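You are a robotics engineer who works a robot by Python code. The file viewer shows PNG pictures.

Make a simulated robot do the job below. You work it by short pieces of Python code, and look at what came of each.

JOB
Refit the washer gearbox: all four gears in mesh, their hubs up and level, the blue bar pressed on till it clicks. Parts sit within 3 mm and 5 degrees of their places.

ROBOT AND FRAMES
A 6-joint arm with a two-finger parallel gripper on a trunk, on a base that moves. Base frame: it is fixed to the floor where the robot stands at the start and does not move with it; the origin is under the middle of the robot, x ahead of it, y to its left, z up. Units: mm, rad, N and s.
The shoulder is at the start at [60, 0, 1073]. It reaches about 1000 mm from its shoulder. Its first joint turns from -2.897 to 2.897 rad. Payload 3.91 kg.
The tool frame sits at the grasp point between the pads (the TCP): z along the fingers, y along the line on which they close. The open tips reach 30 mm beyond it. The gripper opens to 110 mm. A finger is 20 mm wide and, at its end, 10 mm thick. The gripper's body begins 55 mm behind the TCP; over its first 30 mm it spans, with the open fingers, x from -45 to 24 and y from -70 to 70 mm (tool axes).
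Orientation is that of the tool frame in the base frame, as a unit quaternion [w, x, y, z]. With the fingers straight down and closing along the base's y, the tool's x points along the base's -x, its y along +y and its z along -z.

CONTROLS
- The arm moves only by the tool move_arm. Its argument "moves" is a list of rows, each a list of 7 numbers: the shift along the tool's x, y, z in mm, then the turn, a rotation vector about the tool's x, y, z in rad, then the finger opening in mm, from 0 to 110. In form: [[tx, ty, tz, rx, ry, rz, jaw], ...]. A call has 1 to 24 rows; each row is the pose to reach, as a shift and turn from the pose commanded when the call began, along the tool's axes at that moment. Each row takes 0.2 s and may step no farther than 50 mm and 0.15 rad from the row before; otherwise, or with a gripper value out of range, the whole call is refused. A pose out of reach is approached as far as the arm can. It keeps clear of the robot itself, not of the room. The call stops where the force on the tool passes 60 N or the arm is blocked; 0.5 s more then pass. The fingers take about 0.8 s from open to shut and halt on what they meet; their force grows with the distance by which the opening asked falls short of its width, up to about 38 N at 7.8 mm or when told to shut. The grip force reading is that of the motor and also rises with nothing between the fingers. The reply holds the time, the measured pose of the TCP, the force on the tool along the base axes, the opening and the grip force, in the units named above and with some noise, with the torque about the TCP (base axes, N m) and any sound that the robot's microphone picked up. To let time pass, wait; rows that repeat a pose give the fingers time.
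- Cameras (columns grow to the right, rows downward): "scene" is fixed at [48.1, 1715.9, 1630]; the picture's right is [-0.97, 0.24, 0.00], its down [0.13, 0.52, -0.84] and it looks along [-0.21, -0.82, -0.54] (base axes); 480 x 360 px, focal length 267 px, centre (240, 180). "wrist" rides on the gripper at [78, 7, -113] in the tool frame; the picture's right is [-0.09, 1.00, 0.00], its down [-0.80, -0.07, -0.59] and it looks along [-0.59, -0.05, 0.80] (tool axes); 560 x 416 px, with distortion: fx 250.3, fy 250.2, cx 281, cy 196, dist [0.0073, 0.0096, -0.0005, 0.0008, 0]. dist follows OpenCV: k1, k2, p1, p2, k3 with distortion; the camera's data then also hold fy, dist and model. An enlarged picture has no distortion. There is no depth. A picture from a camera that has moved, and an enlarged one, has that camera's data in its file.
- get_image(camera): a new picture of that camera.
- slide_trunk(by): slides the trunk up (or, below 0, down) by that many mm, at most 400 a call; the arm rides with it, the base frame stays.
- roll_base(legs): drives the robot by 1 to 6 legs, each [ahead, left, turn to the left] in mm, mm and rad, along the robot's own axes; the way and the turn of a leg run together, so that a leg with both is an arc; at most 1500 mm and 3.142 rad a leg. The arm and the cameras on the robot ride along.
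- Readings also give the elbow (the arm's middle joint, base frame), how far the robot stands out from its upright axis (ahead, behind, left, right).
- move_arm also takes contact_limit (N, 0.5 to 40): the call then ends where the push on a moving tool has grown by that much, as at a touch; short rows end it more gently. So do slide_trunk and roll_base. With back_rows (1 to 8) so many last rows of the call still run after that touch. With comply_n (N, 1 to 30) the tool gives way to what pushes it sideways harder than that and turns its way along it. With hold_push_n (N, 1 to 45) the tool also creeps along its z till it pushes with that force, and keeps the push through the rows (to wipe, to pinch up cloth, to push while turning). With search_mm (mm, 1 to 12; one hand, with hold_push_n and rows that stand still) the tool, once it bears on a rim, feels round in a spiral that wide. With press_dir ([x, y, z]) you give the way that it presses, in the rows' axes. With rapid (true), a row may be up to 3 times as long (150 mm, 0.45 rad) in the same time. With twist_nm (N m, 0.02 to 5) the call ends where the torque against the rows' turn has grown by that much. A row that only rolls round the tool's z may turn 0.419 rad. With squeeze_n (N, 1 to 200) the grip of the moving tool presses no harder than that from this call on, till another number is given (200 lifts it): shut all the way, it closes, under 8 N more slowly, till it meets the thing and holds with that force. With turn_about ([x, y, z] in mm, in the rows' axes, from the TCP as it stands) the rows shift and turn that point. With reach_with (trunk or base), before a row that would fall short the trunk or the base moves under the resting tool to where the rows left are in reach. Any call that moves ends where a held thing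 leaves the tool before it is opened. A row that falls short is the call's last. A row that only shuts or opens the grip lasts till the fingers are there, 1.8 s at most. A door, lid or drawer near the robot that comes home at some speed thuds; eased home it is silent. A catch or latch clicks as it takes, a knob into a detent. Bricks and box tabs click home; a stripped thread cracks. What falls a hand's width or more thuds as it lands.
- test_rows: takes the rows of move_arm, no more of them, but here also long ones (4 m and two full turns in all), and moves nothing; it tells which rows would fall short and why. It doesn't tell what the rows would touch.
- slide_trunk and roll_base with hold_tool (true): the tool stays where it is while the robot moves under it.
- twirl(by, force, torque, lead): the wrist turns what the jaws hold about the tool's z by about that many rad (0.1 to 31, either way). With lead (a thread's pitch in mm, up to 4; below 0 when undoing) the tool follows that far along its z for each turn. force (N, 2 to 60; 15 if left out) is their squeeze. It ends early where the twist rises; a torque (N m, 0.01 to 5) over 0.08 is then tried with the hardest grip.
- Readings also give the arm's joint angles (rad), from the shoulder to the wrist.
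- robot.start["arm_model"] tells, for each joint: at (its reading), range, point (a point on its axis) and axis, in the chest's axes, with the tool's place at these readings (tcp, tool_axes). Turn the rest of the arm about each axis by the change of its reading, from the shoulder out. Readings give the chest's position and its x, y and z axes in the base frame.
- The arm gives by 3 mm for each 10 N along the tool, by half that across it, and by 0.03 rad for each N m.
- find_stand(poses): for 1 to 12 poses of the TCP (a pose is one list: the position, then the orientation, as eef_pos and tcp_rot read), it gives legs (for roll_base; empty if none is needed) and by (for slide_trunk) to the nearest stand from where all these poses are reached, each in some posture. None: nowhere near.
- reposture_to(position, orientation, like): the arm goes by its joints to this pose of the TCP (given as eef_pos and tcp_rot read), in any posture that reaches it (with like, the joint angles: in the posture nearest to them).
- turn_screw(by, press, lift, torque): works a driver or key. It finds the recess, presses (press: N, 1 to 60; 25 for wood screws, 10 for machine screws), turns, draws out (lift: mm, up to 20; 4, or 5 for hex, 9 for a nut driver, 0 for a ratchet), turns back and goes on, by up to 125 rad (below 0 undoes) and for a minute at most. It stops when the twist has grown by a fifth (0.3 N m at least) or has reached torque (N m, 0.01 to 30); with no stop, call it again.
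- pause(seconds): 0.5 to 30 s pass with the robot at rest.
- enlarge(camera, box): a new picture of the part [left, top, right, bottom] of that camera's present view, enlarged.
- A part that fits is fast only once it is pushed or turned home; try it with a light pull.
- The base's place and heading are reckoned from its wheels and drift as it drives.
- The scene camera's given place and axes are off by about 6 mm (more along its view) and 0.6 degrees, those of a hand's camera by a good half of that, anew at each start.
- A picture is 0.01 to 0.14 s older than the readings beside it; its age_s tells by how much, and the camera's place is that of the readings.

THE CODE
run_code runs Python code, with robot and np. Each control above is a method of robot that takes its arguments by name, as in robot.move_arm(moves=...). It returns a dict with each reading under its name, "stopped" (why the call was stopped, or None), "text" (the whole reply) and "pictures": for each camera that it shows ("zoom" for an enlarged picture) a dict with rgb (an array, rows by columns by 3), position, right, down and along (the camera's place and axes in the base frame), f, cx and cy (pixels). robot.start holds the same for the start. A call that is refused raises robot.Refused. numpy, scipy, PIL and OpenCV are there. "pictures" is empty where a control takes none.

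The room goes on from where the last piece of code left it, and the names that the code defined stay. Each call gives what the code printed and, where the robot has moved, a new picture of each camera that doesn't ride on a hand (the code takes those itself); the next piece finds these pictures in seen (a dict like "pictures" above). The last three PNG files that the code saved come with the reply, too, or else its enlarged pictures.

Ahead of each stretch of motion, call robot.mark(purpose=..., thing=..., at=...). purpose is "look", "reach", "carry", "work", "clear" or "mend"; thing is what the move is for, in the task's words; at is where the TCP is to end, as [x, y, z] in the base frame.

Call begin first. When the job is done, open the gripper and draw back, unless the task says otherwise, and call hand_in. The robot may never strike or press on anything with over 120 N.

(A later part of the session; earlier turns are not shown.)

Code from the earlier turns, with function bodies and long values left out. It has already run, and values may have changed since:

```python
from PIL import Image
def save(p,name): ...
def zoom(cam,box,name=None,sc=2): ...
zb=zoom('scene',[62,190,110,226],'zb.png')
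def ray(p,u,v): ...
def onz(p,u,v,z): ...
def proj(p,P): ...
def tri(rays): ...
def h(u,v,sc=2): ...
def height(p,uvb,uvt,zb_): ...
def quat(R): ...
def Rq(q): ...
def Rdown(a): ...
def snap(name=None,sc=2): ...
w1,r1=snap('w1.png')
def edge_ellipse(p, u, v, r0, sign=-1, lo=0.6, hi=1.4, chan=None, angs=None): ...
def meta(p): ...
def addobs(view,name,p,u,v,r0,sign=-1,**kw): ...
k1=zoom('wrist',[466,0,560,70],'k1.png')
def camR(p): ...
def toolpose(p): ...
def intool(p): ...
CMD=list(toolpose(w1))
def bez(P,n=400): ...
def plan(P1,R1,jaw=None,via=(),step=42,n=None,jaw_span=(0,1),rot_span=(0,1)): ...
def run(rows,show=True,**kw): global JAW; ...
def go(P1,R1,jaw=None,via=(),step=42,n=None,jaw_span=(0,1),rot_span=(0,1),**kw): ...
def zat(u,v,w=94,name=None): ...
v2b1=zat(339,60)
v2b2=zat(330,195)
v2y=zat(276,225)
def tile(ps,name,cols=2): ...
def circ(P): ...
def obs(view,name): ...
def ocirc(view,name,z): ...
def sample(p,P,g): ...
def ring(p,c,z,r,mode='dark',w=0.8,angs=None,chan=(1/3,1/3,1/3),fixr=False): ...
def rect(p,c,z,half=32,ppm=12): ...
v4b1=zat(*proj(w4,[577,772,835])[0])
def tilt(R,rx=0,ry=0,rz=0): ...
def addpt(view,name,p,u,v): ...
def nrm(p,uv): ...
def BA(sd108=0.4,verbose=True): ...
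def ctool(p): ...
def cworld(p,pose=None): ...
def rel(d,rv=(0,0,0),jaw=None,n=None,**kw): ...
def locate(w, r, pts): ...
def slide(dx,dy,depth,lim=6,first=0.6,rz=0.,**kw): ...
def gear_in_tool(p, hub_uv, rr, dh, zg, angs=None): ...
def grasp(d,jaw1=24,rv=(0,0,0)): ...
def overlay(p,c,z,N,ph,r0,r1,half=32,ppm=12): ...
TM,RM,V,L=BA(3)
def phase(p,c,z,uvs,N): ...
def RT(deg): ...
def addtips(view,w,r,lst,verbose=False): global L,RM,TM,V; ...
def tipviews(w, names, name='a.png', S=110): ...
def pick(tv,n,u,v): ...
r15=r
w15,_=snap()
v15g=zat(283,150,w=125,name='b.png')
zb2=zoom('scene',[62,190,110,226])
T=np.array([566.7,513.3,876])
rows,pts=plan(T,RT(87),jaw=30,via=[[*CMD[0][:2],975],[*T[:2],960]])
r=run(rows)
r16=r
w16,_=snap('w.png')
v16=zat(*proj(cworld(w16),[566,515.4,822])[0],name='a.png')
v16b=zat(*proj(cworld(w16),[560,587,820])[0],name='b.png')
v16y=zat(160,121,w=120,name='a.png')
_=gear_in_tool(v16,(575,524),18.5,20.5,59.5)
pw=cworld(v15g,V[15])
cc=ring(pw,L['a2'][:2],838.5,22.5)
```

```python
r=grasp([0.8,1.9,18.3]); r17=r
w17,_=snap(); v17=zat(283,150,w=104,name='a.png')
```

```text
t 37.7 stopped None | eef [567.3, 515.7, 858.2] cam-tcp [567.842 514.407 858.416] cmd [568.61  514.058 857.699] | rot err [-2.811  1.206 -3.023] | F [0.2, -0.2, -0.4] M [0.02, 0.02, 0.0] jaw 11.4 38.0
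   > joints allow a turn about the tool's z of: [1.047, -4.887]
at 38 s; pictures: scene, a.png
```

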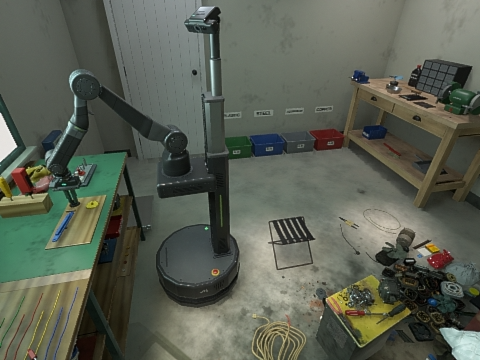

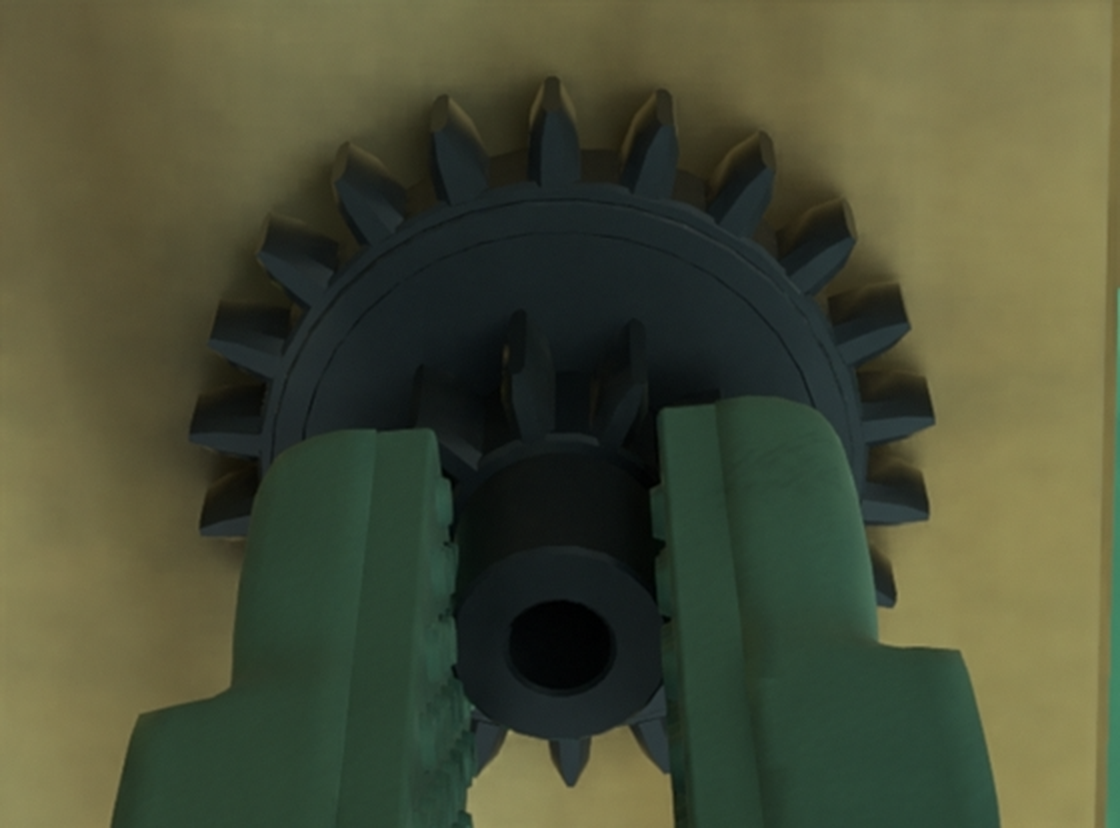

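```python
_=gear_in_tool(v17,(561,648),18.5,20.5,40.8,angs=np.arange(-85,80,2))
cK=_[1][1][:2]
phK=np.degrees(phase(ctool(v17),cK,41.6,[(200,529),(190,436),(210,343),(258,256),(335,180),(437,131),(551,113),(667,126),(772,168),(856,238),(910,324),(934,419),(929,514),(570,784)],22)); print(phK)
opts=np.array([93.3+phK+k*360/22 for k in (-2,-1,0,1)]); hd=opts[np.argmin(abs(opts-87))]; print(opts,hd)
robot.mark(purpose='carry',thing='black gear',at=[592.6,217,887])
T=np.r_[L['a3'][:2]-(RT(hd)@np.r_[cK,0])[:2]+[0.0,-1.6],916.5]
rows,pts=plan(T,RT(hd),jaw=0,via=[[*CMD[0][:2],990],[*T[:2],985],[*T[:2],955]]); print(pts)
assert abs(cK).max()<3 and pts[(pts[:,1]<365)&(pts[:,1]>285),2].min()>940
r=run(rows); r18=r
w18,_=snap('w.png')
tv18=tipviews(w18,['a1','a2','a4']); v18g=zat(283,150,w=104); v18p=zat(*proj(cworld(w18),L['a2']-[0,0,20])[0],w=112,name='b.png')
```

```text
39.8 hub [ 0.613  0.039 19.3  ] ring [0.861 0.206] 18.215 0.9
40.8 hub [ 0.012 -0.008 20.3  ] ring [0.343 0.165] 18.335 0.9
41.8 hub [-0.589 -0.055 21.3  ] ring [-0.177  0.126] 18.458 0.9
r [23.565 23.53  23.464 23.514 23.697 23.666 23.606 23.658 23.838 23.9   23.909 23.921 24.026 23.791] ang [ -94.236  -78.037  -61.965  -45.863  -29.237  -12.659    3.862   20.56    37.013   53.53    69.609   85.789  101.915 -176.787] dev [ 0.125 -0.04  -0.332 -0.593 -0.331 -0.117  0.041  0.375  0.464  0.618  0.334  0.15  -0.088 -0.608]
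3.8210159138417517
[ 64.394  80.757  97.121 113.485] 80.75737955020539
[[568.641 513.676 865.317]
 [569.116 507.782 887.327]
 [570.977 484.685 917.252]
 [573.658 451.405 938.477]
 [576.637 414.428 952.436]
 [579.742 375.882 961.217]
 [582.906 336.611 965.772]
 [586.091 297.084 966.151]
 [589.246 257.915 961.045]
 [591.978 223.999 944.892]
 [592.645 215.731 924.128]
 [592.656 215.584 916.5  ]]
t 41.2 stopped None | eef [593.1, 217.1, 917.7] cam-tcp [592.628 217.407 917.514] cmd [592.656 215.584 916.5  ] | rot err [-3.243  3.359 -1.81 ] | F [-0.1, 0.5, -0.4] M [0.0, 0.01, -0.01] jaw 11.4 38.0
   > joints allow a turn about the tool's z of: [1.571, -4.363]
at 41 s; pictures: scene, w.png, a.png, b.png
```

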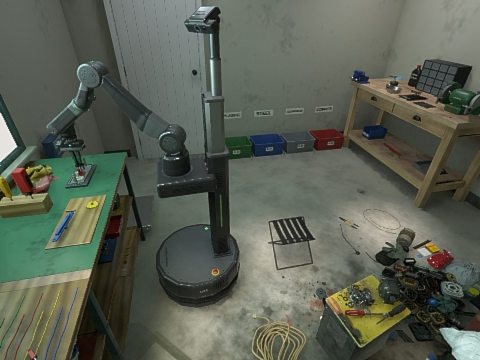

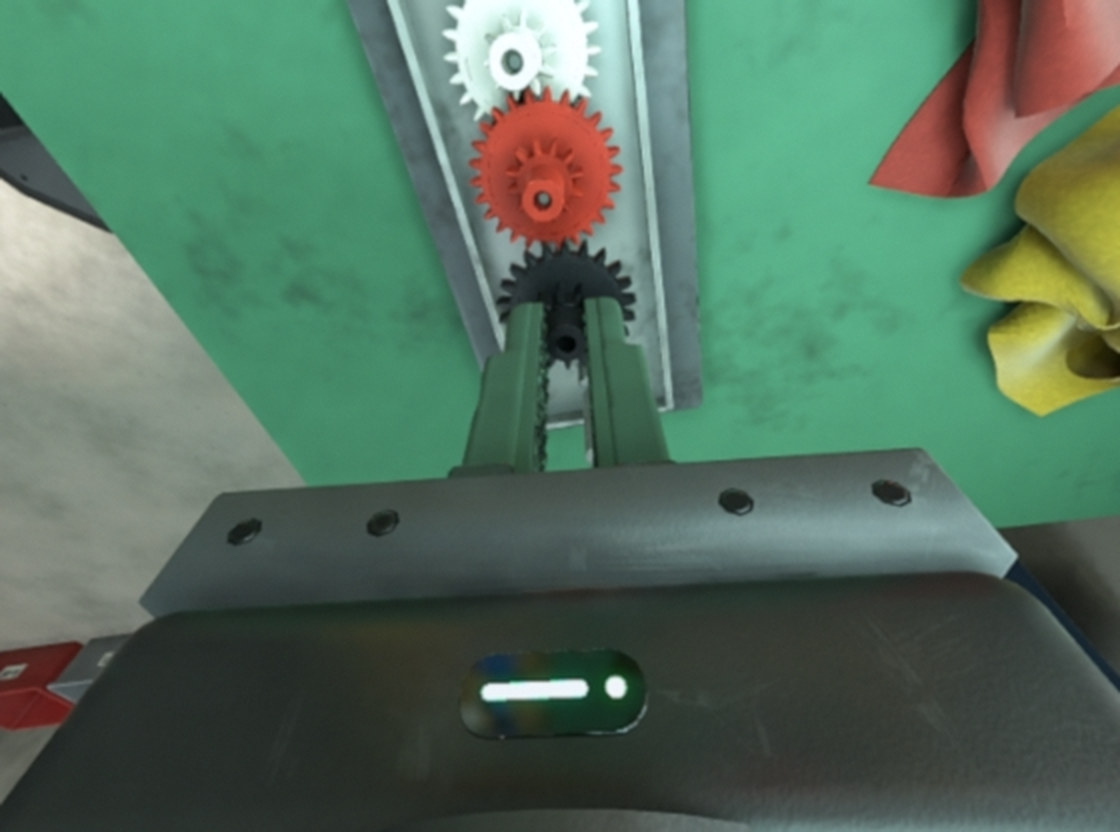

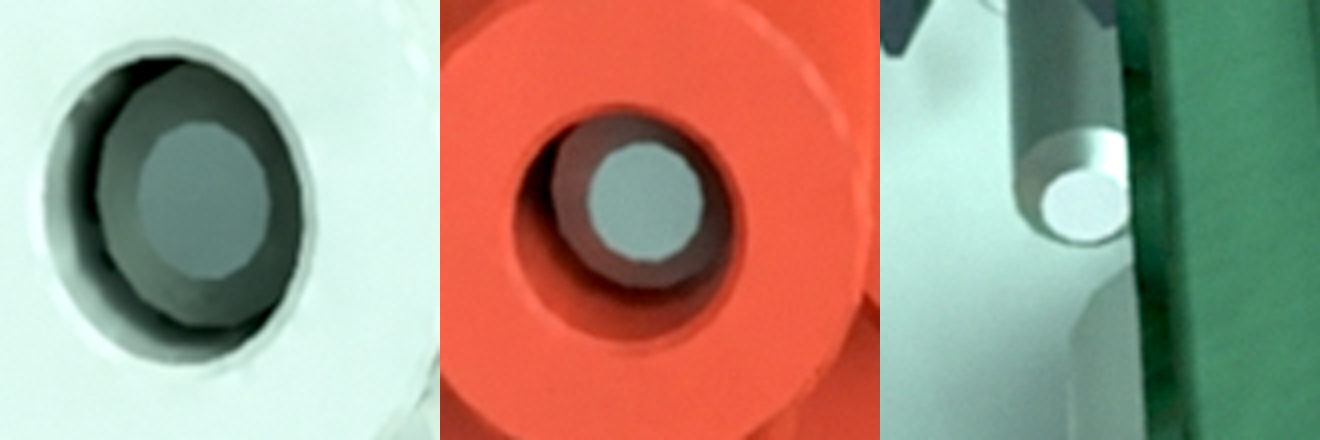

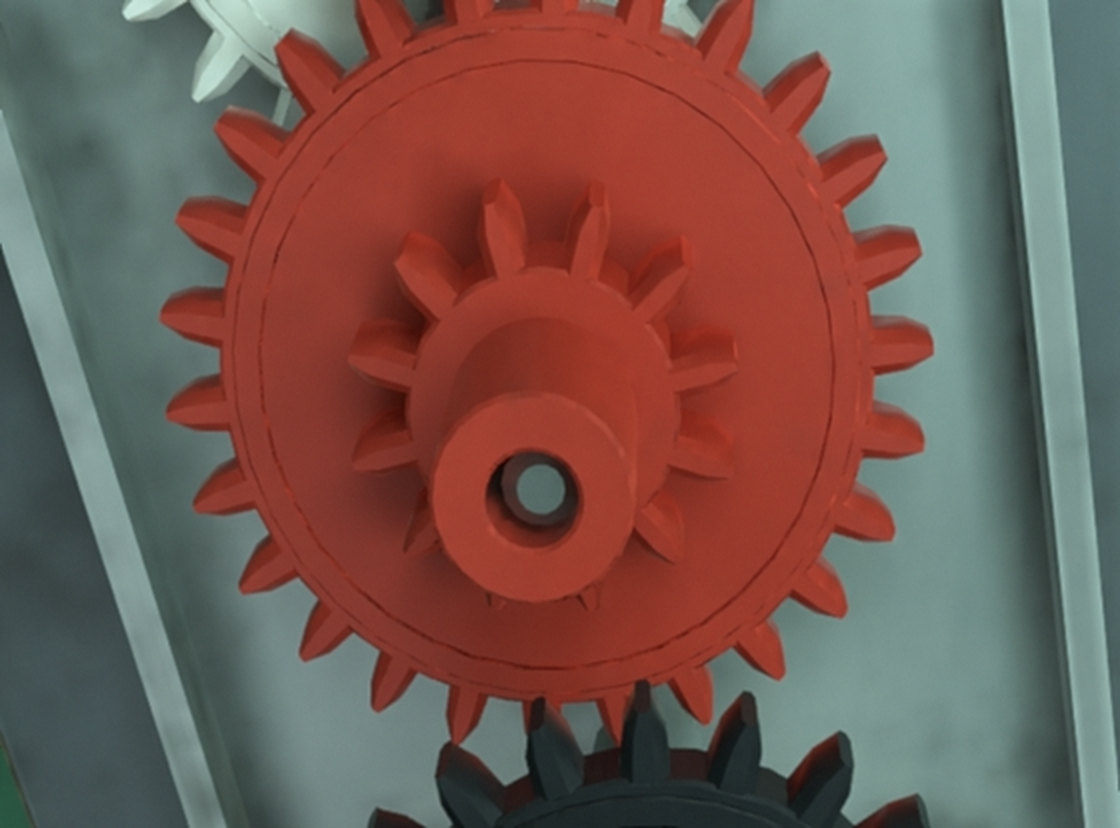

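```python
addtips(18,w18,r18,[pick(tv18,'a1',203,200),pick(tv18,'a2',645,201),pick(tv18,'a4',1085,205)])
_=gear_in_tool(v18g,(561,648),18.5,20.5,41.3,angs=np.arange(-85,80,2))
d=V[18][1].T@(L['a3']-V[18][0]); print('a3 in tool',d)
pw=cworld(v18p,V[18]); cc=ring(pw,[593.9,251.4],838.5,22.5); print(cc)
print(np.degrees(phase(pw,cc[0],846,[(403,552),(353,463),(349,359),(398,263),(490,212),(596,211),(688,264),(736,362),(728,472),(677,558),(592,611),(494,611)],12)))
tile([v17,v18g],'a.png')
```

```text
pose [592.955 216.991 917.768] heading 80.77897433349182 zaxis [-0.005 -0.    -1.   ]
  res a1 [ 0.022 -0.108]
  res a2 [-0.097  0.235]
  res a4 [0.181 0.031]
40.3 hub [ 0.31   0.016 19.8  ] ring [0.286 0.365] 18.586 0.83
41.3 hub [-0.291 -0.031 20.8  ] ring [-0.237  0.328] 18.713 0.83
42.3 hub [-0.891 -0.078 21.8  ] ring [-0.759  0.29 ] 18.837 0.84
a3 in tool [ 0.327 -0.126 52.453]
(array([593.927, 251.652]), 22.419, 0.61)
r [13.985 13.84  13.684 13.484 13.064 13.269 13.733 13.707 13.516 13.665 14.099 14.257] ang [-151.563  179.694  150.814  120.525   89.935   58.948   29.208   -0.533  -31.559  -61.032  -91.095 -120.176] dev [-0.992  0.265  1.384  1.096  0.506 -0.482 -0.222  0.038 -0.988 -0.462 -0.525  0.394]
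-0.5707629802693617
at 41 s; pictures: a.png
```

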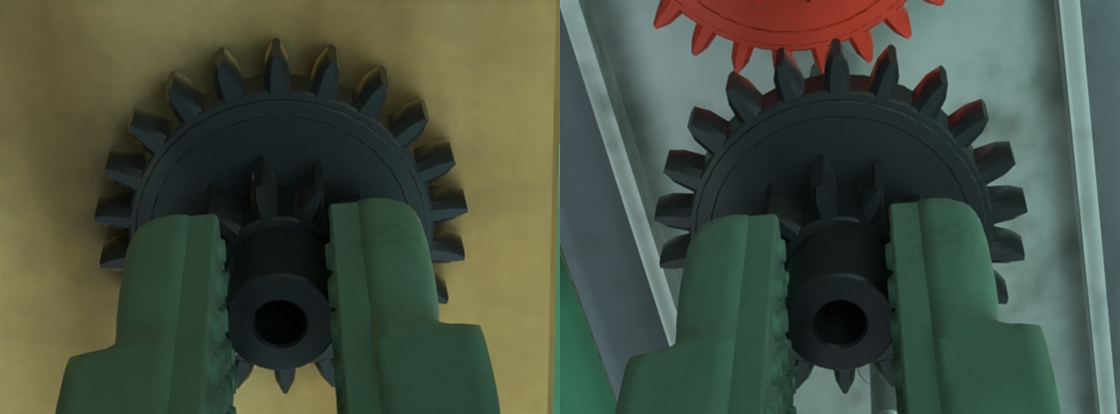

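```python
r=slide(0.2,0.2,32.0,lim=5,rz=-0.015); r19=r
w19,_=snap(); v19=zat(283,150,w=125,name='a.png'); z19=zoom('scene',[55,152,107,191],'c.png')
```

```text
t 43.1 stopped None | eef [591.1, 216.9, 886.7] cam-tcp [592.49  217.464 886.898] cmd [592.838 215.846 884.5  ] | rot err [-4.04  -0.482  1.978] | F [0.8, -1.4, 3.5] M [-0.06, -0.04, 0.01] jaw 11.4 38.5
   > joints allow a turn about the tool's z of: [1.571, -4.363]
at 43 s; pictures: scene, a.png, c.png
```

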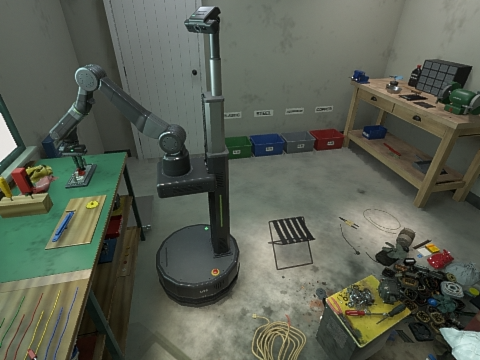

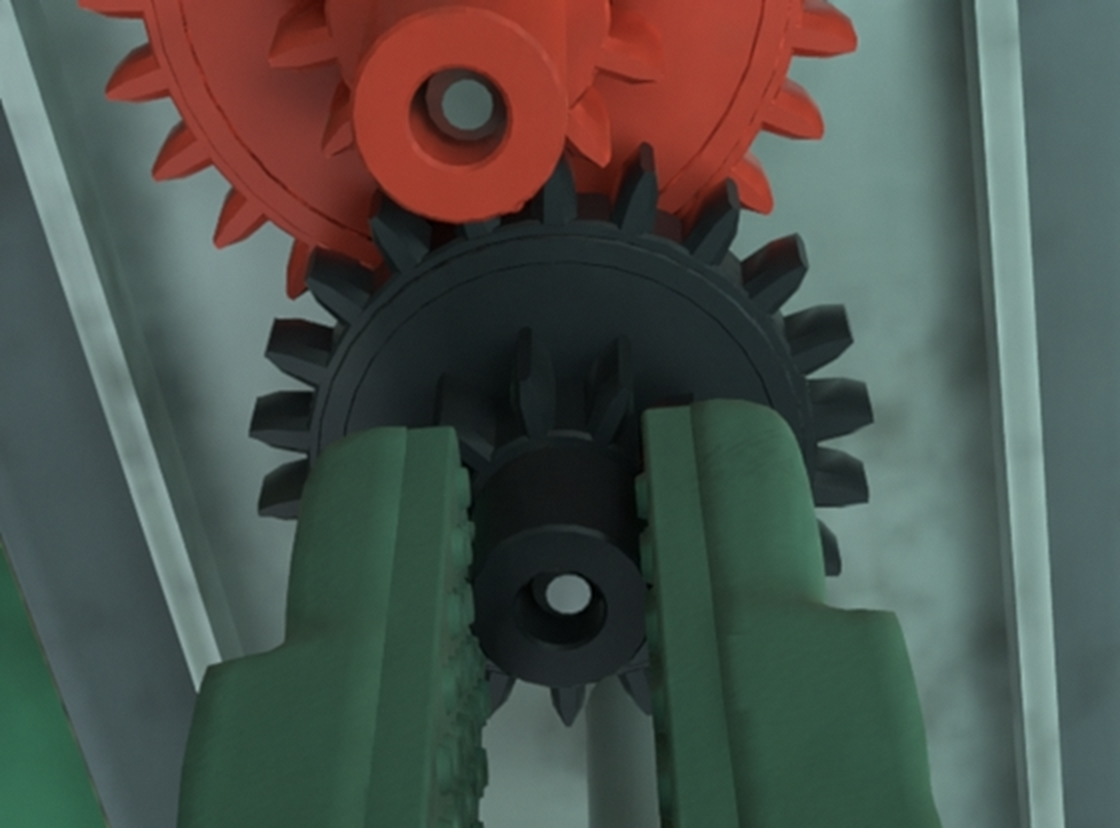

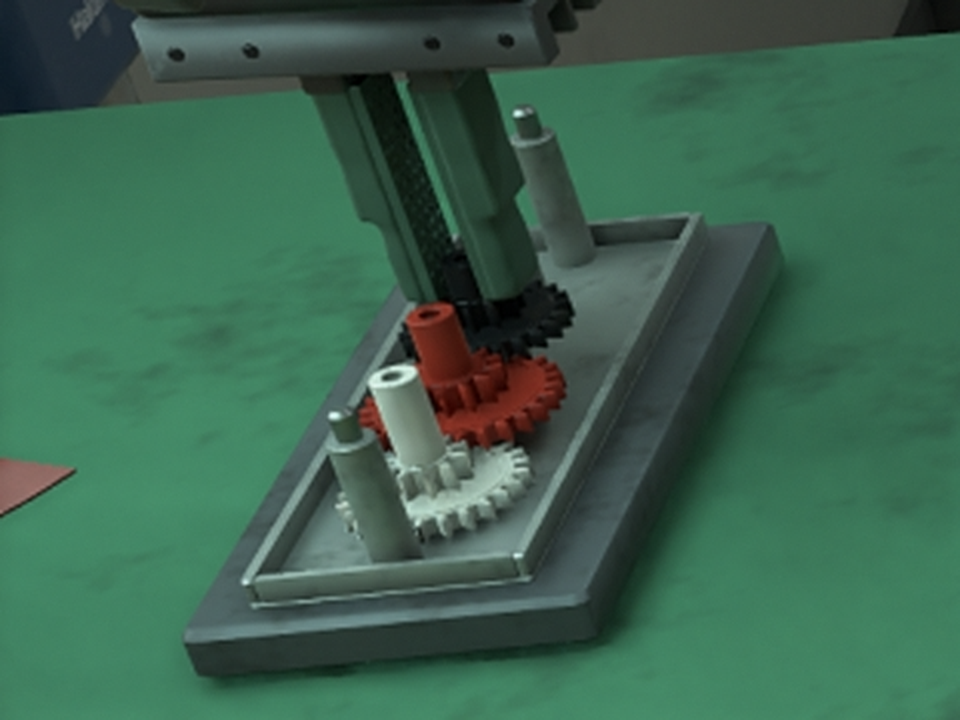

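```python
robot.mark(purpose='clear',thing='black gear',at=[592.5,217,915])
r=run([[0,0,0,0,0,0,30]]); r20=r
w20,_=snap(); v20g=zat(283,150,w=125); Image.fromarray(((v20g['rgb']/255.)**0.6*255).astype(np.uint8)).resize((1120,828),Image.LANCZOS).save('b.png')
Y=onz(cworld(v16y,V[16]),*h(505,522),829.6); print(Y)
robot.mark(purpose='reach',thing='yellow gear',at=[float(Y[0]),float(Y[1]),849])
T=np.r_[Y[:2]+[0.7,-1.8],868]
rows,pts=plan(T,RT(87),jaw=30,via=[[*CMD[0][:2],985],[*T[:2],955]]); print(pts)
r=run(rows); r21=r
w21,_=snap('w.png')
v21=zat(*proj(cworld(w21),[*Y[:2],820])[0],w=104,name='a.png')
v21b=zat(*proj(cworld(w21),L['barB'])[0])
```

```text
t 44.3 stopped None | eef [591.1, 216.9, 886.9] cam-tcp [592.479 217.458 887.169] cmd [592.838 215.846 884.5  ] | rot err [-3.203  1.409  2.016] | F [0.9, 0.2, -0.1] M [-0.03, -0.02, -0.01] jaw 30.8 0.1
   > mean force: [0.52, -0.07, 0.21]
   > joints allow a turn about the tool's z of: [1.571, -4.363]
[483.063 541.09  829.6  ]
[[592.637 216.442 891.792]
 [589.632 225.351 911.379]
 [580.03  253.824 931.759]
 [568.348 288.465 942.265]
 [556.267 324.29  946.847]
 [544.096 360.382 947.442]
 [531.952 396.393 944.786]
 [519.919 432.074 939.008]
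 [508.116 467.075 929.713]
 [496.816 500.583 915.632]
 [487.368 528.597 894.323]
 [484.022 538.522 875.268]
 [483.763 539.29  868.   ]]
t 47.8 stopped None | eef [482.8, 540.7, 868.3] cam-tcp [481.247 539.481 869.619] cmd [483.763 539.29  868.   ] | rot err [-5.204  2.783  1.927] | F [0.6, 0.3, -0.6] M [0.02, -0.01, 0.02] jaw 30.8 0.1
   > joints allow a turn about the tool's z of: [0.873, -4.887]
at 48 s; pictures: scene, b.png, w.png, a.png
```

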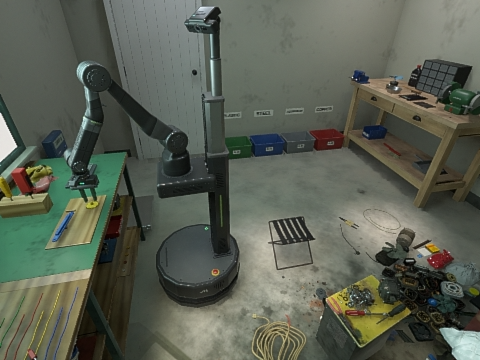

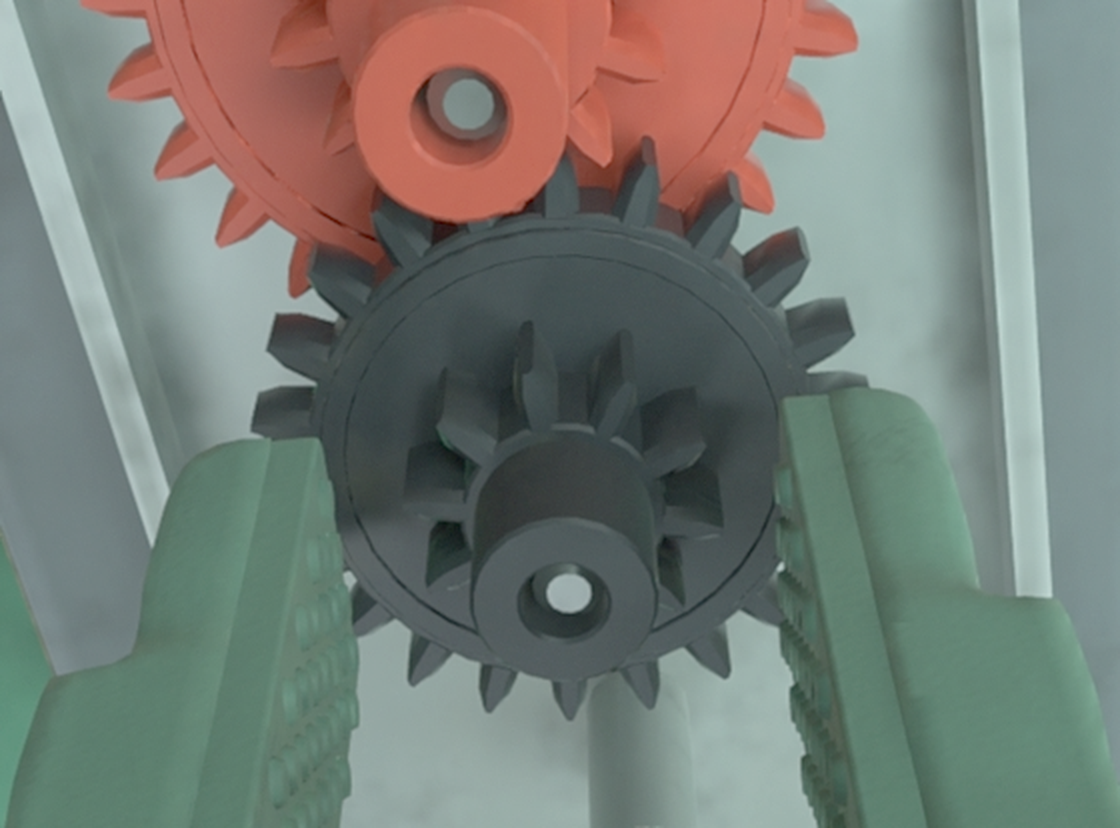

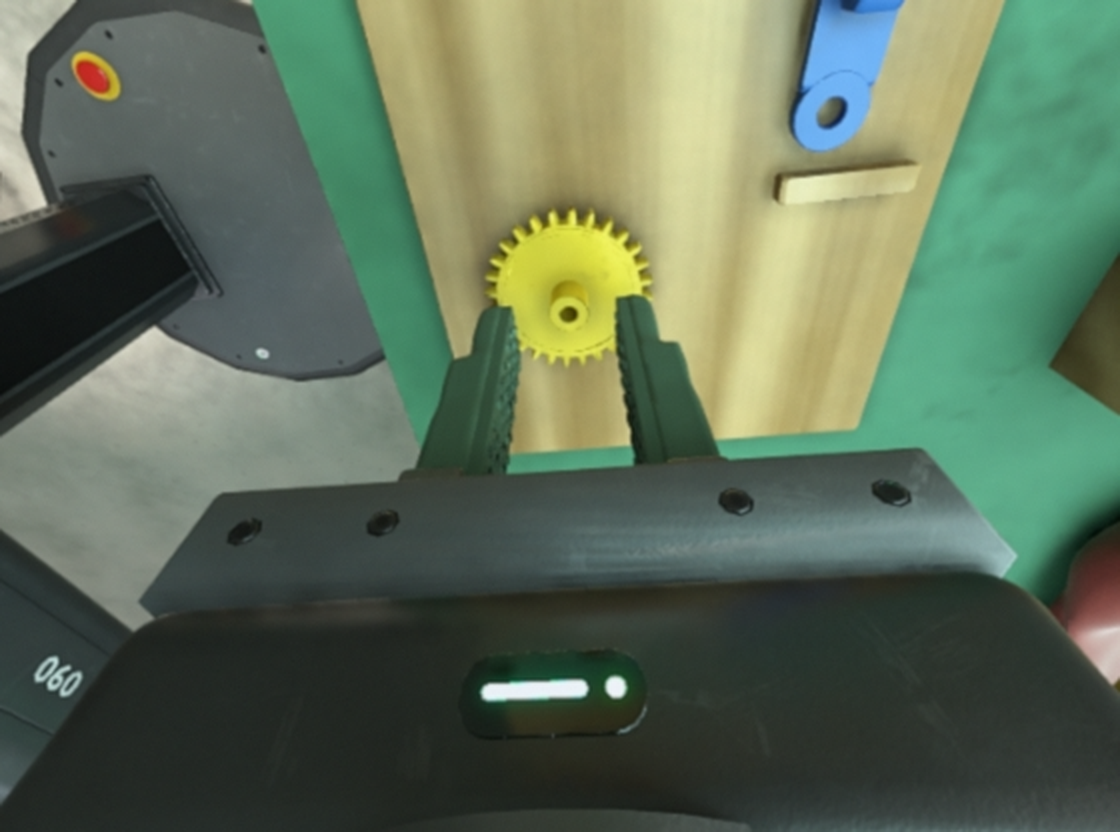

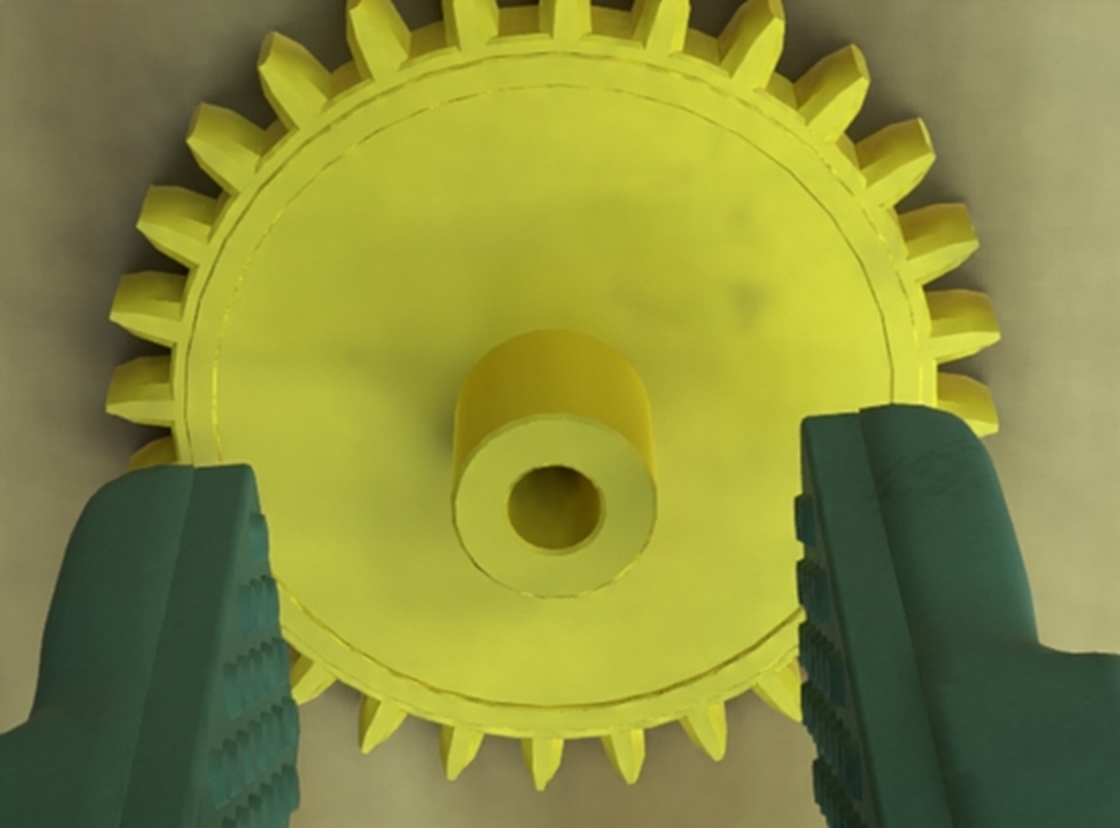

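```python
_=gear_in_tool(v21,(555,510),24.5,12.5,51.5)
zs=[o[0] for o in _]; rs=[o[3] for o in _]; zg=float(np.interp(24.5,rs,zs)); H=onz(ctool(v21),*h(555,510),zg-12.5); print(zg,H)
addtips(20,w20,r20,[('a2',v20g,468,103),('a3',v20g,567,592)])
pw=cworld(v20g,V[20]); c3=onz(pw,*h(564,602),867)[:2]; print(c3,L['a3'])
print(np.degrees(phase(pw,c3,853.8,[(428,586),(403,505),(438,425),(522,377),(628,389),(706,444),(722,527),(681,603)],10)))
assert abs(H[:2]).max()<3
r=grasp([H[0],H[1]+0.1,zg-32.3]); r22=r
w22,_=snap(); v22=zat(283,150,w=125,name='a.png')
```

```text
50.5 hub [ 0.812  1.107 38.   ] ring [0.901 1.089] 24.359 0.53
51.5 hub [ 0.289  1.073 39.   ] ring [0.412 1.057] 24.516 0.52
52.5 hub [-0.235  1.039 40.   ] ring [-0.059  1.023] 24.655 0.52
51.39808917197453 [ 0.342  1.077 38.898]
pose [592.105 217.01  887.17 ] heading 81.86715575514663 zaxis [-0.003 -0.    -1.   ]
  res a2 [-0.232 -0.038]
  res a3 [0.352 0.102]
[592.401 217.653] [592.575 217.352 865.253]
r [12.024 11.714 11.21  10.852 10.549 11.474 11.761 11.941] ang [-160.507  165.162  129.757   92.42    51.265   13.853  -20.657  -55.267] dev [ 1.482  3.151  3.746  2.409 -2.746 -4.158 -2.668 -1.278]
-17.989219179310926
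t 49.2 stopped None | eef [483.8, 540.3, 849.9] cam-tcp [484.279 541.32  850.18 ] cmd [484.926 539.63  848.901] | rot err [1.473 0.842 3.398] | F [0.2, 0.5, 1.6] M [-0.03, 0.02, 0.0] jaw 11.5 38.1
   > joints allow a turn about the tool's z of: [0.873, -4.887]
at 49 s; pictures: scene, a.png
```

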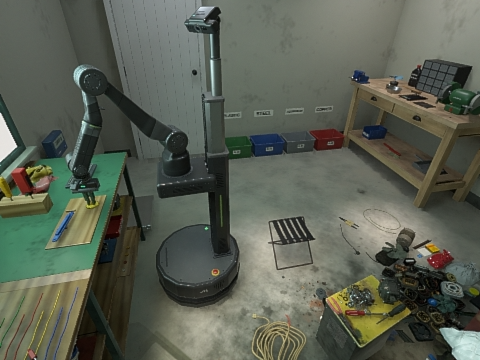

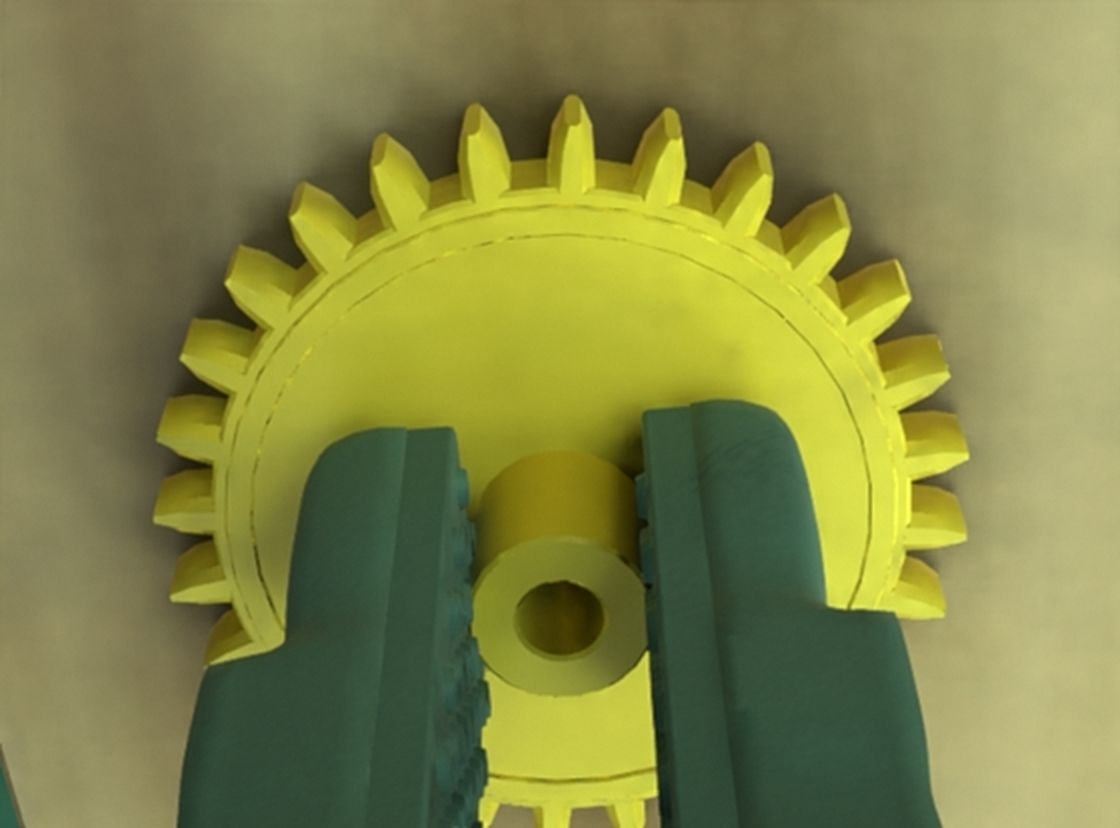

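```python
_=gear_in_tool(v22,(560,620),24.5,12.5,32.5,angs=np.r_[-110:110:2,168:194:2])
cY=_[1][1][:2]
phY=np.degrees(phase(ctool(v22),cY,33.3,[(171,597),(154,518),(157,438),(180,358),(226,283),(292,216),(377,165),(472,133),(572,124),(673,138),(767,174),(848,228),(910,298),(949,373),(968,456),(966,537),(944,613)],28)); print(phY)
opts=np.array([79.5+phY+k*360/28 for k in (-1,0,1,2)]); hd=opts[np.argmin(abs(opts-87))]; print(opts,hd)
robot.mark(purpose='carry',thing='yellow gear',at=[590.6,179,887])
T=np.r_[L['a4'][:2]-(RT(hd)@np.r_[cY,0])[:2]+[0.0,-1.3],909]
rows,pts=plan(T,RT(hd),jaw=0,via=[[*CMD[0][:2],975],[*T[:2],980],[*T[:2],950]]); print(pts)
assert abs(cY).max()<3 and pts[(pts[:,1]<370)&(pts[:,1]>280),2].min()>932
r=run(rows); r23=r
w23,_=snap('w.png')
tv23=tipviews(w23,['a2','a3','pB']); v23g=zat(283,150,w=125); v23p=zat(*proj(cworld(w23),L['a3']-[0,0,15])[0],w=100)
Image.fromarray(((v23p['rgb']/255.)**0.6*255).astype(np.uint8)).resize((1120,828),Image.LANCZOS).save('b.png')
```

```text
31.5 hub [-0.003 -0.083 19.   ] ring [-0.092  0.139] 24.387 0.63
32.5 hub [-0.609 -0.132 20.   ] ring [-0.638  0.091] 24.552 0.63
33.5 hub [-1.215 -0.18  21.   ] ring [-1.186  0.05 ] 24.72 0.63
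r [29.74  29.695 29.657 29.676 29.591 29.642 29.637 29.747 29.775 29.765 29.755 29.837 29.848 29.885 29.921 29.996 29.999] ang [-96.539 -83.546 -70.918 -58.212 -45.334 -32.195 -18.967  -6.04    6.666  19.607  32.667  45.749  58.896  71.331  84.351  97.084 109.672] dev [-0.404 -0.268 -0.497 -0.648 -0.627 -0.346  0.026  0.095 -0.056  0.028  0.231  0.455  0.746  0.323  0.486  0.362  0.093]
-6.135080741813287
[60.508 73.365 86.222 99.079] 86.22206211532958
[[485.068 539.145 856.351]
 [487.151 532.028 877.35 ]
 [494.354 507.421 904.16 ]
 [503.866 474.926 923.079]
 [514.115 439.912 936.381]
 [524.693 403.775 945.927]
 [535.443 367.047 952.612]
 [546.293 329.981 956.827]
 [557.195 292.735 958.601]
 [568.104 255.47  957.514]
 [578.9   218.584 952.061]
 [588.33  186.37  936.675]
 [590.673 178.364 916.47 ]
 [590.715 178.223 909.   ]]
t 53.1 stopped None | eef [588.9, 178.3, 909.9] cam-tcp [590.01  179.531 908.012] cmd [590.715 178.223 909.   ] | rot err [ 0.507 -2.907 -2.328] | F [-0.4, -0.5, 0.1] M [0.02, 0.0, -0.01] jaw 11.5 38.3
   > joints allow a turn about the tool's z of: [1.571, -4.189]
at 53 s; pictures: scene, w.png, a.png, b.png
```

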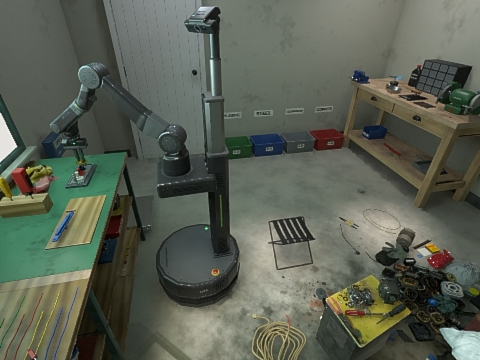

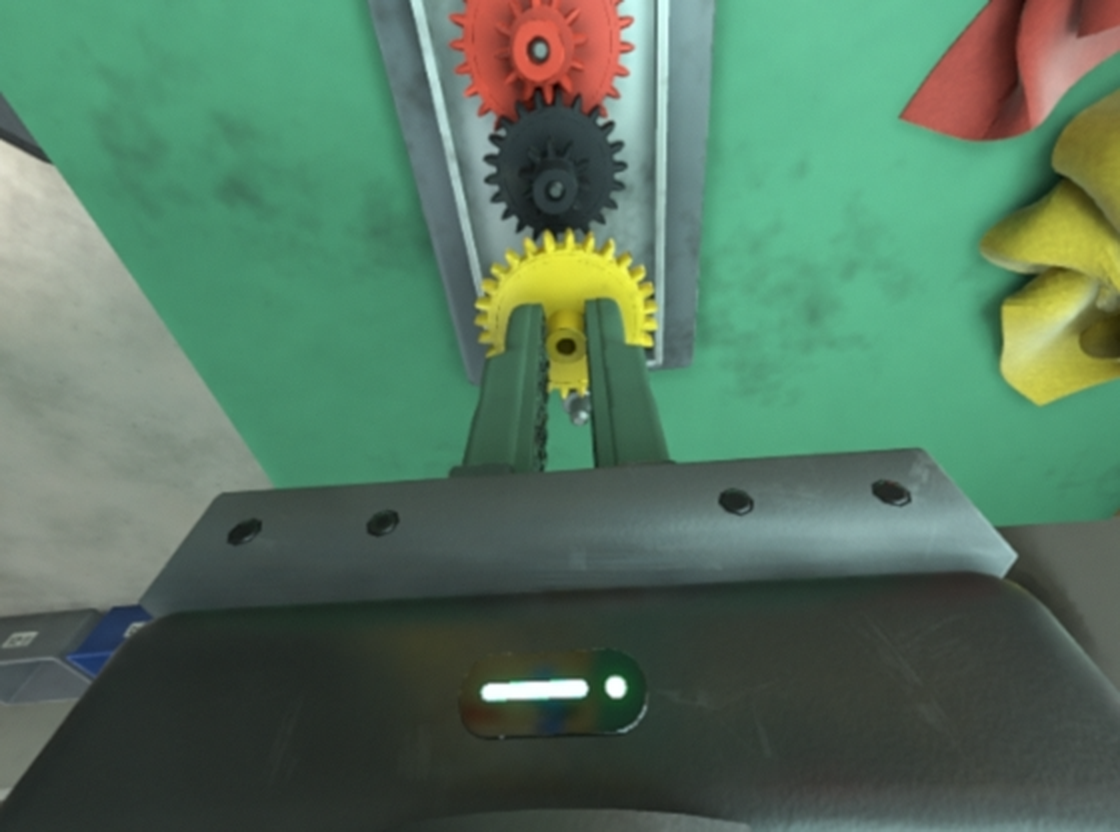

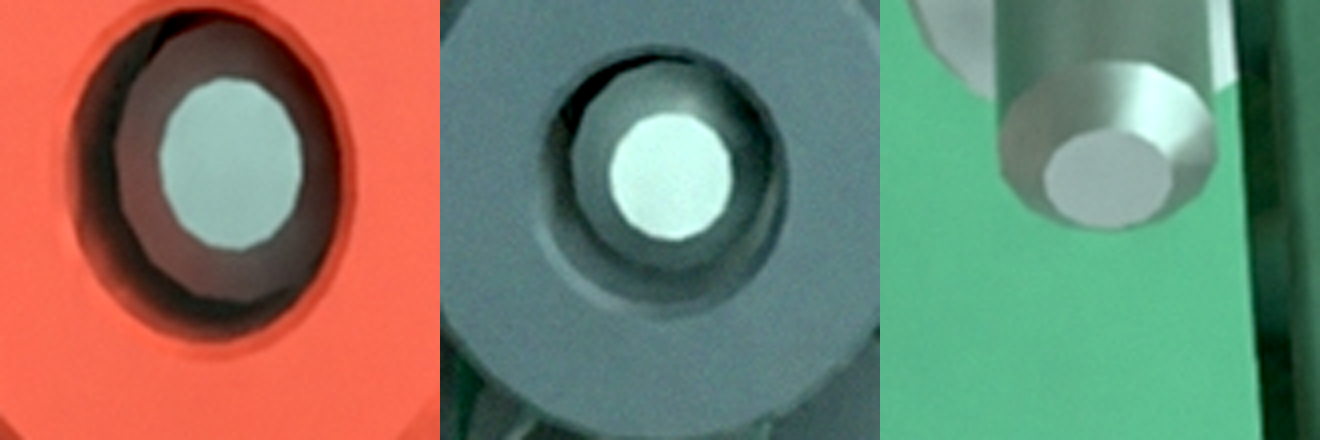

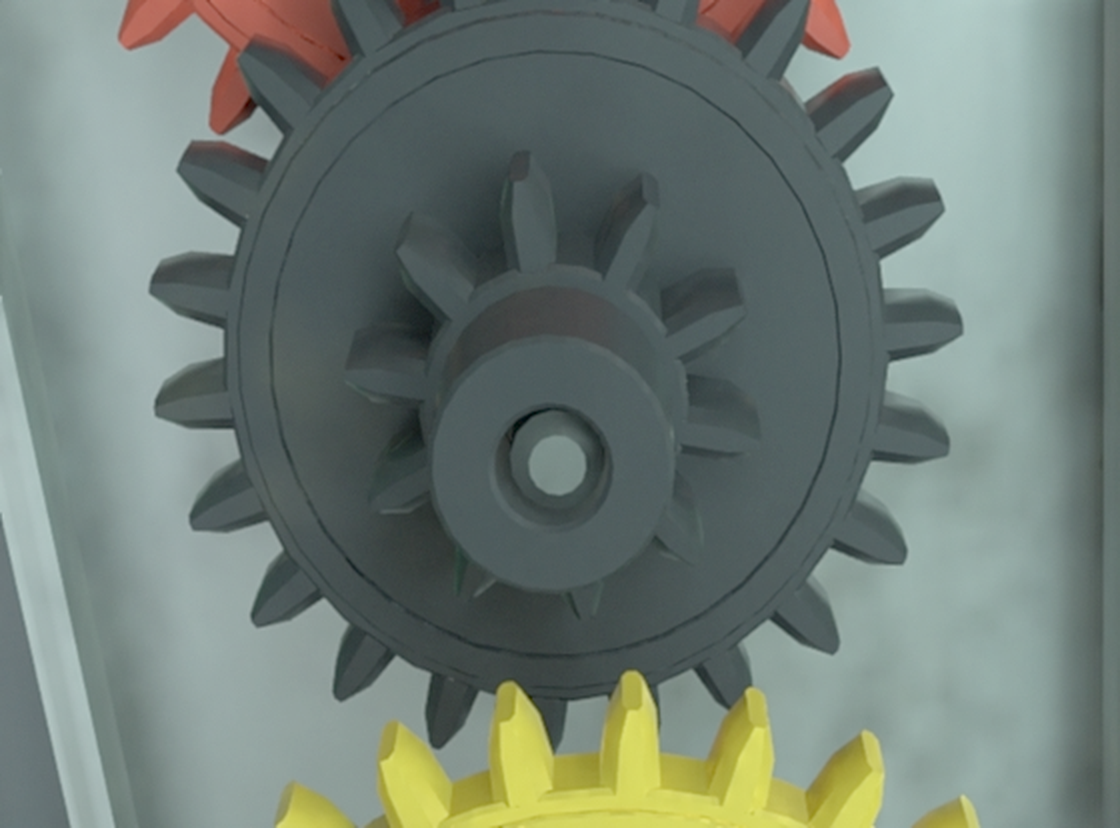

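```python
addtips(23,w23,r23,[pick(tv23,'a2',231,164),pick(tv23,'a3',671,177),pick(tv23,'pB',1108,178)])
_=gear_in_tool(v23g,(560,620),24.5,12.5,32.3,angs=np.r_[-110:110:2,168:194:2])
d=V[23][1].T@(L['a4']-V[23][0]); print('a4 in tool',d)
pw=cworld(v23p,V[23]); cc=ring(pw,L['a3'][:2],846.5,18.5); print(cc)
print(np.degrees(phase(pw,cc[0],854,[(370,508),(345,374),(398,252),(519,180),(651,205),(745,305),(760,438),(698,562),(586,618),(460,598)],10)))
```

```text
pose [589.638 178.712 908.865] heading 86.21430038310189 zaxis [ 0.001  0.003 -1.   ]
  res a2 [0.227 0.296]
  res a3 [-0.41  -0.443]
  res pB [0.265 0.16 ]
31.299999999999997 hub [ 0.127 -0.073 18.8  ] ring [-0.327  0.503] 24.797 0.5
32.3 hub [-0.48  -0.121 19.8  ] ring [-0.879  0.432] 24.949 0.53
33.3 hub [-1.087 -0.169 20.8  ] ring [-1.303  0.226] 24.933 0.52
a4 in tool [ 0.216  0.813 43.499]
(array([592.339, 217.37 ]), 18.744, 0.46)
r [11.879 11.876 11.833 11.937 11.802 11.864 11.638 11.649 11.611 11.772] ang [-162.864  161.311  126.799   89.839   54.502   18.855  -16.093  -54.336  -90.629 -127.736] dev [-0.828 -0.653  0.835 -0.124  0.539  0.892  1.944 -0.299 -0.592 -1.7  ]
17.96345394150375
at 53 s; pictures: none, as the robot has not moved
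```

```python
r=slide(0.7,1.0,23.8,lim=5); r24=r
w24,_=snap(); v24=zat(283,150,w=135,name='a.png'); z24=zoom('scene',[55,152,107,191],'c.png')
```

```text
t 54.6 stopped None | eef [590.6, 179.2, 887.7] cam-tcp [591.596 178.964 887.796] cmd [591.721 178.93  885.2  ] | rot err [-1.767 -2.205 -1.479] | F [-1.1, -2.0, 3.0] M [-0.08, 0.03, 0.01] jaw 11.5 38.2
   > joints allow a turn about the tool's z of: [1.571, -4.189]
at 55 s; pictures: scene, a.png, c.png
```

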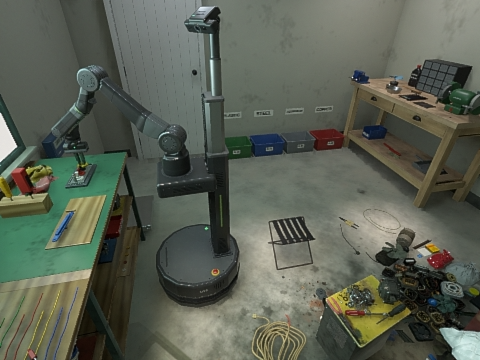

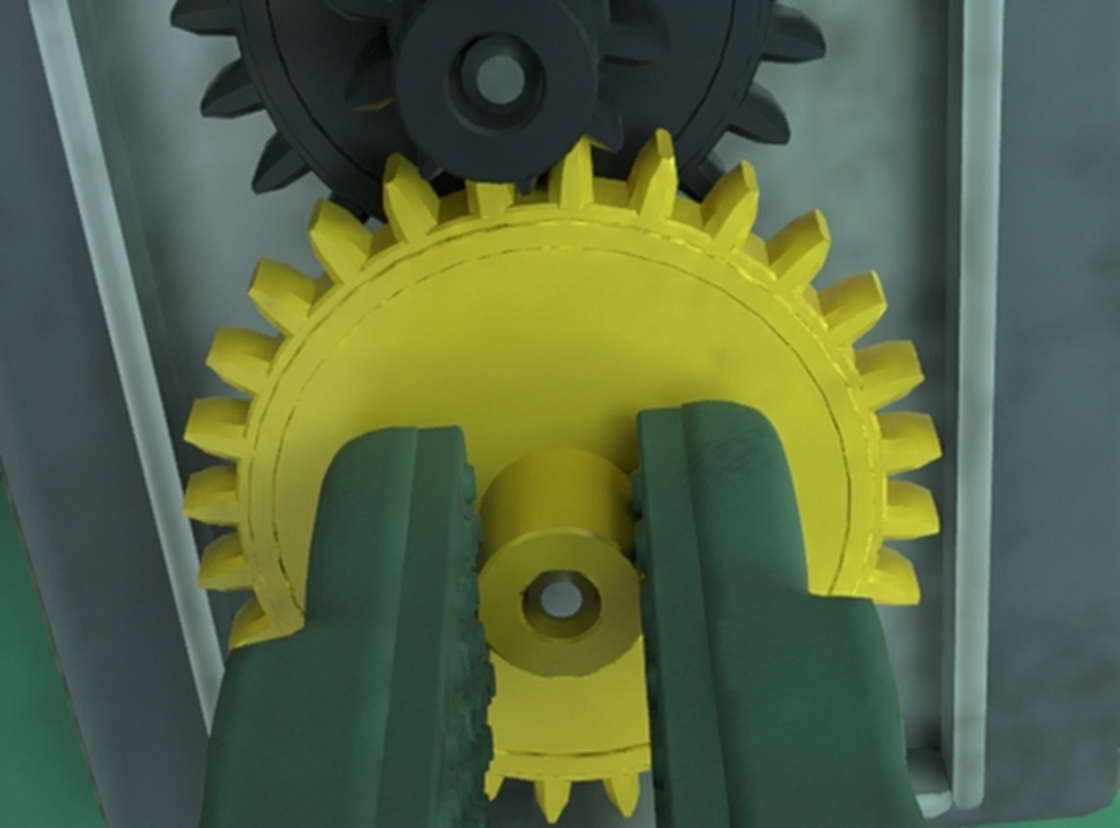

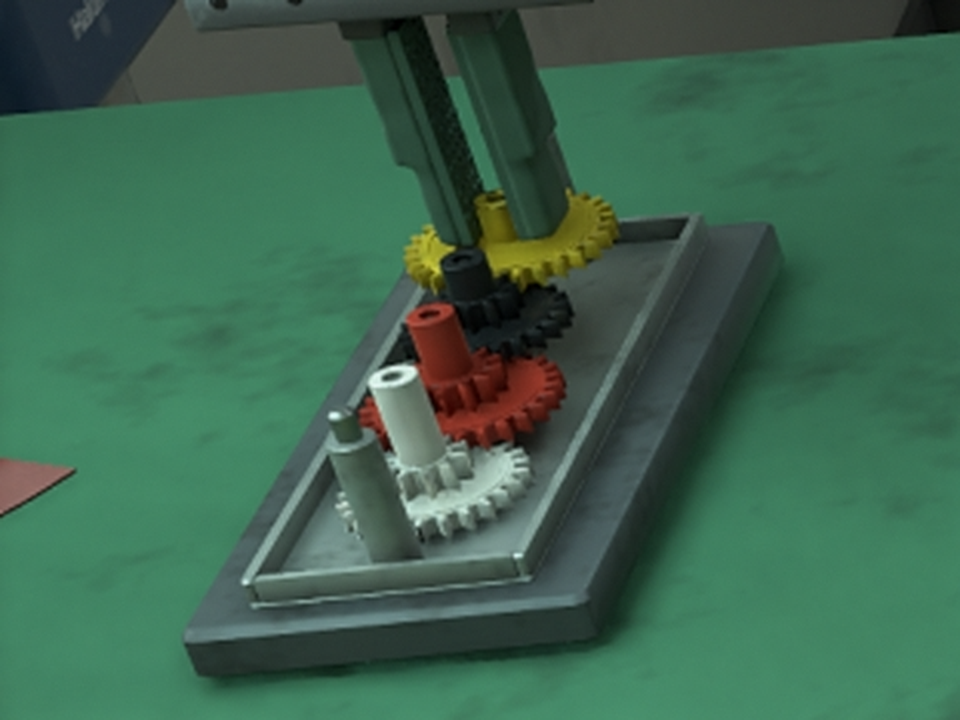

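```python
robot.mark(purpose='clear',thing='yellow gear',at=[590.6,179,915])
r=run([[0,0,0,0,0,0,30]]); r25=r
w25,_=snap(); v25g=zat(283,150,w=135,name='a.png')
tile([v2b2,v21b,v4b1,v2b1],'b.png')
zc3=zoom('scene',[42,208,98,250],'c.png')
```

```text
t 55.4 stopped None | eef [591.3, 179.9, 886.0] cam-tcp [591.032 180.106 885.807] cmd [591.721 178.93  885.2  ] | rot err [-1.419  0.859 -1.701] | F [-0.7, 0.2, -0.4] M [0.0, 0.05, 0.0] jaw 30.7 0.1
   > mean force: [-0.54, -0.7, 1.23]
   > joints allow a turn about the tool's z of: [1.571, -4.189]
at 55 s; pictures: scene, a.png, b.png, c.png
```

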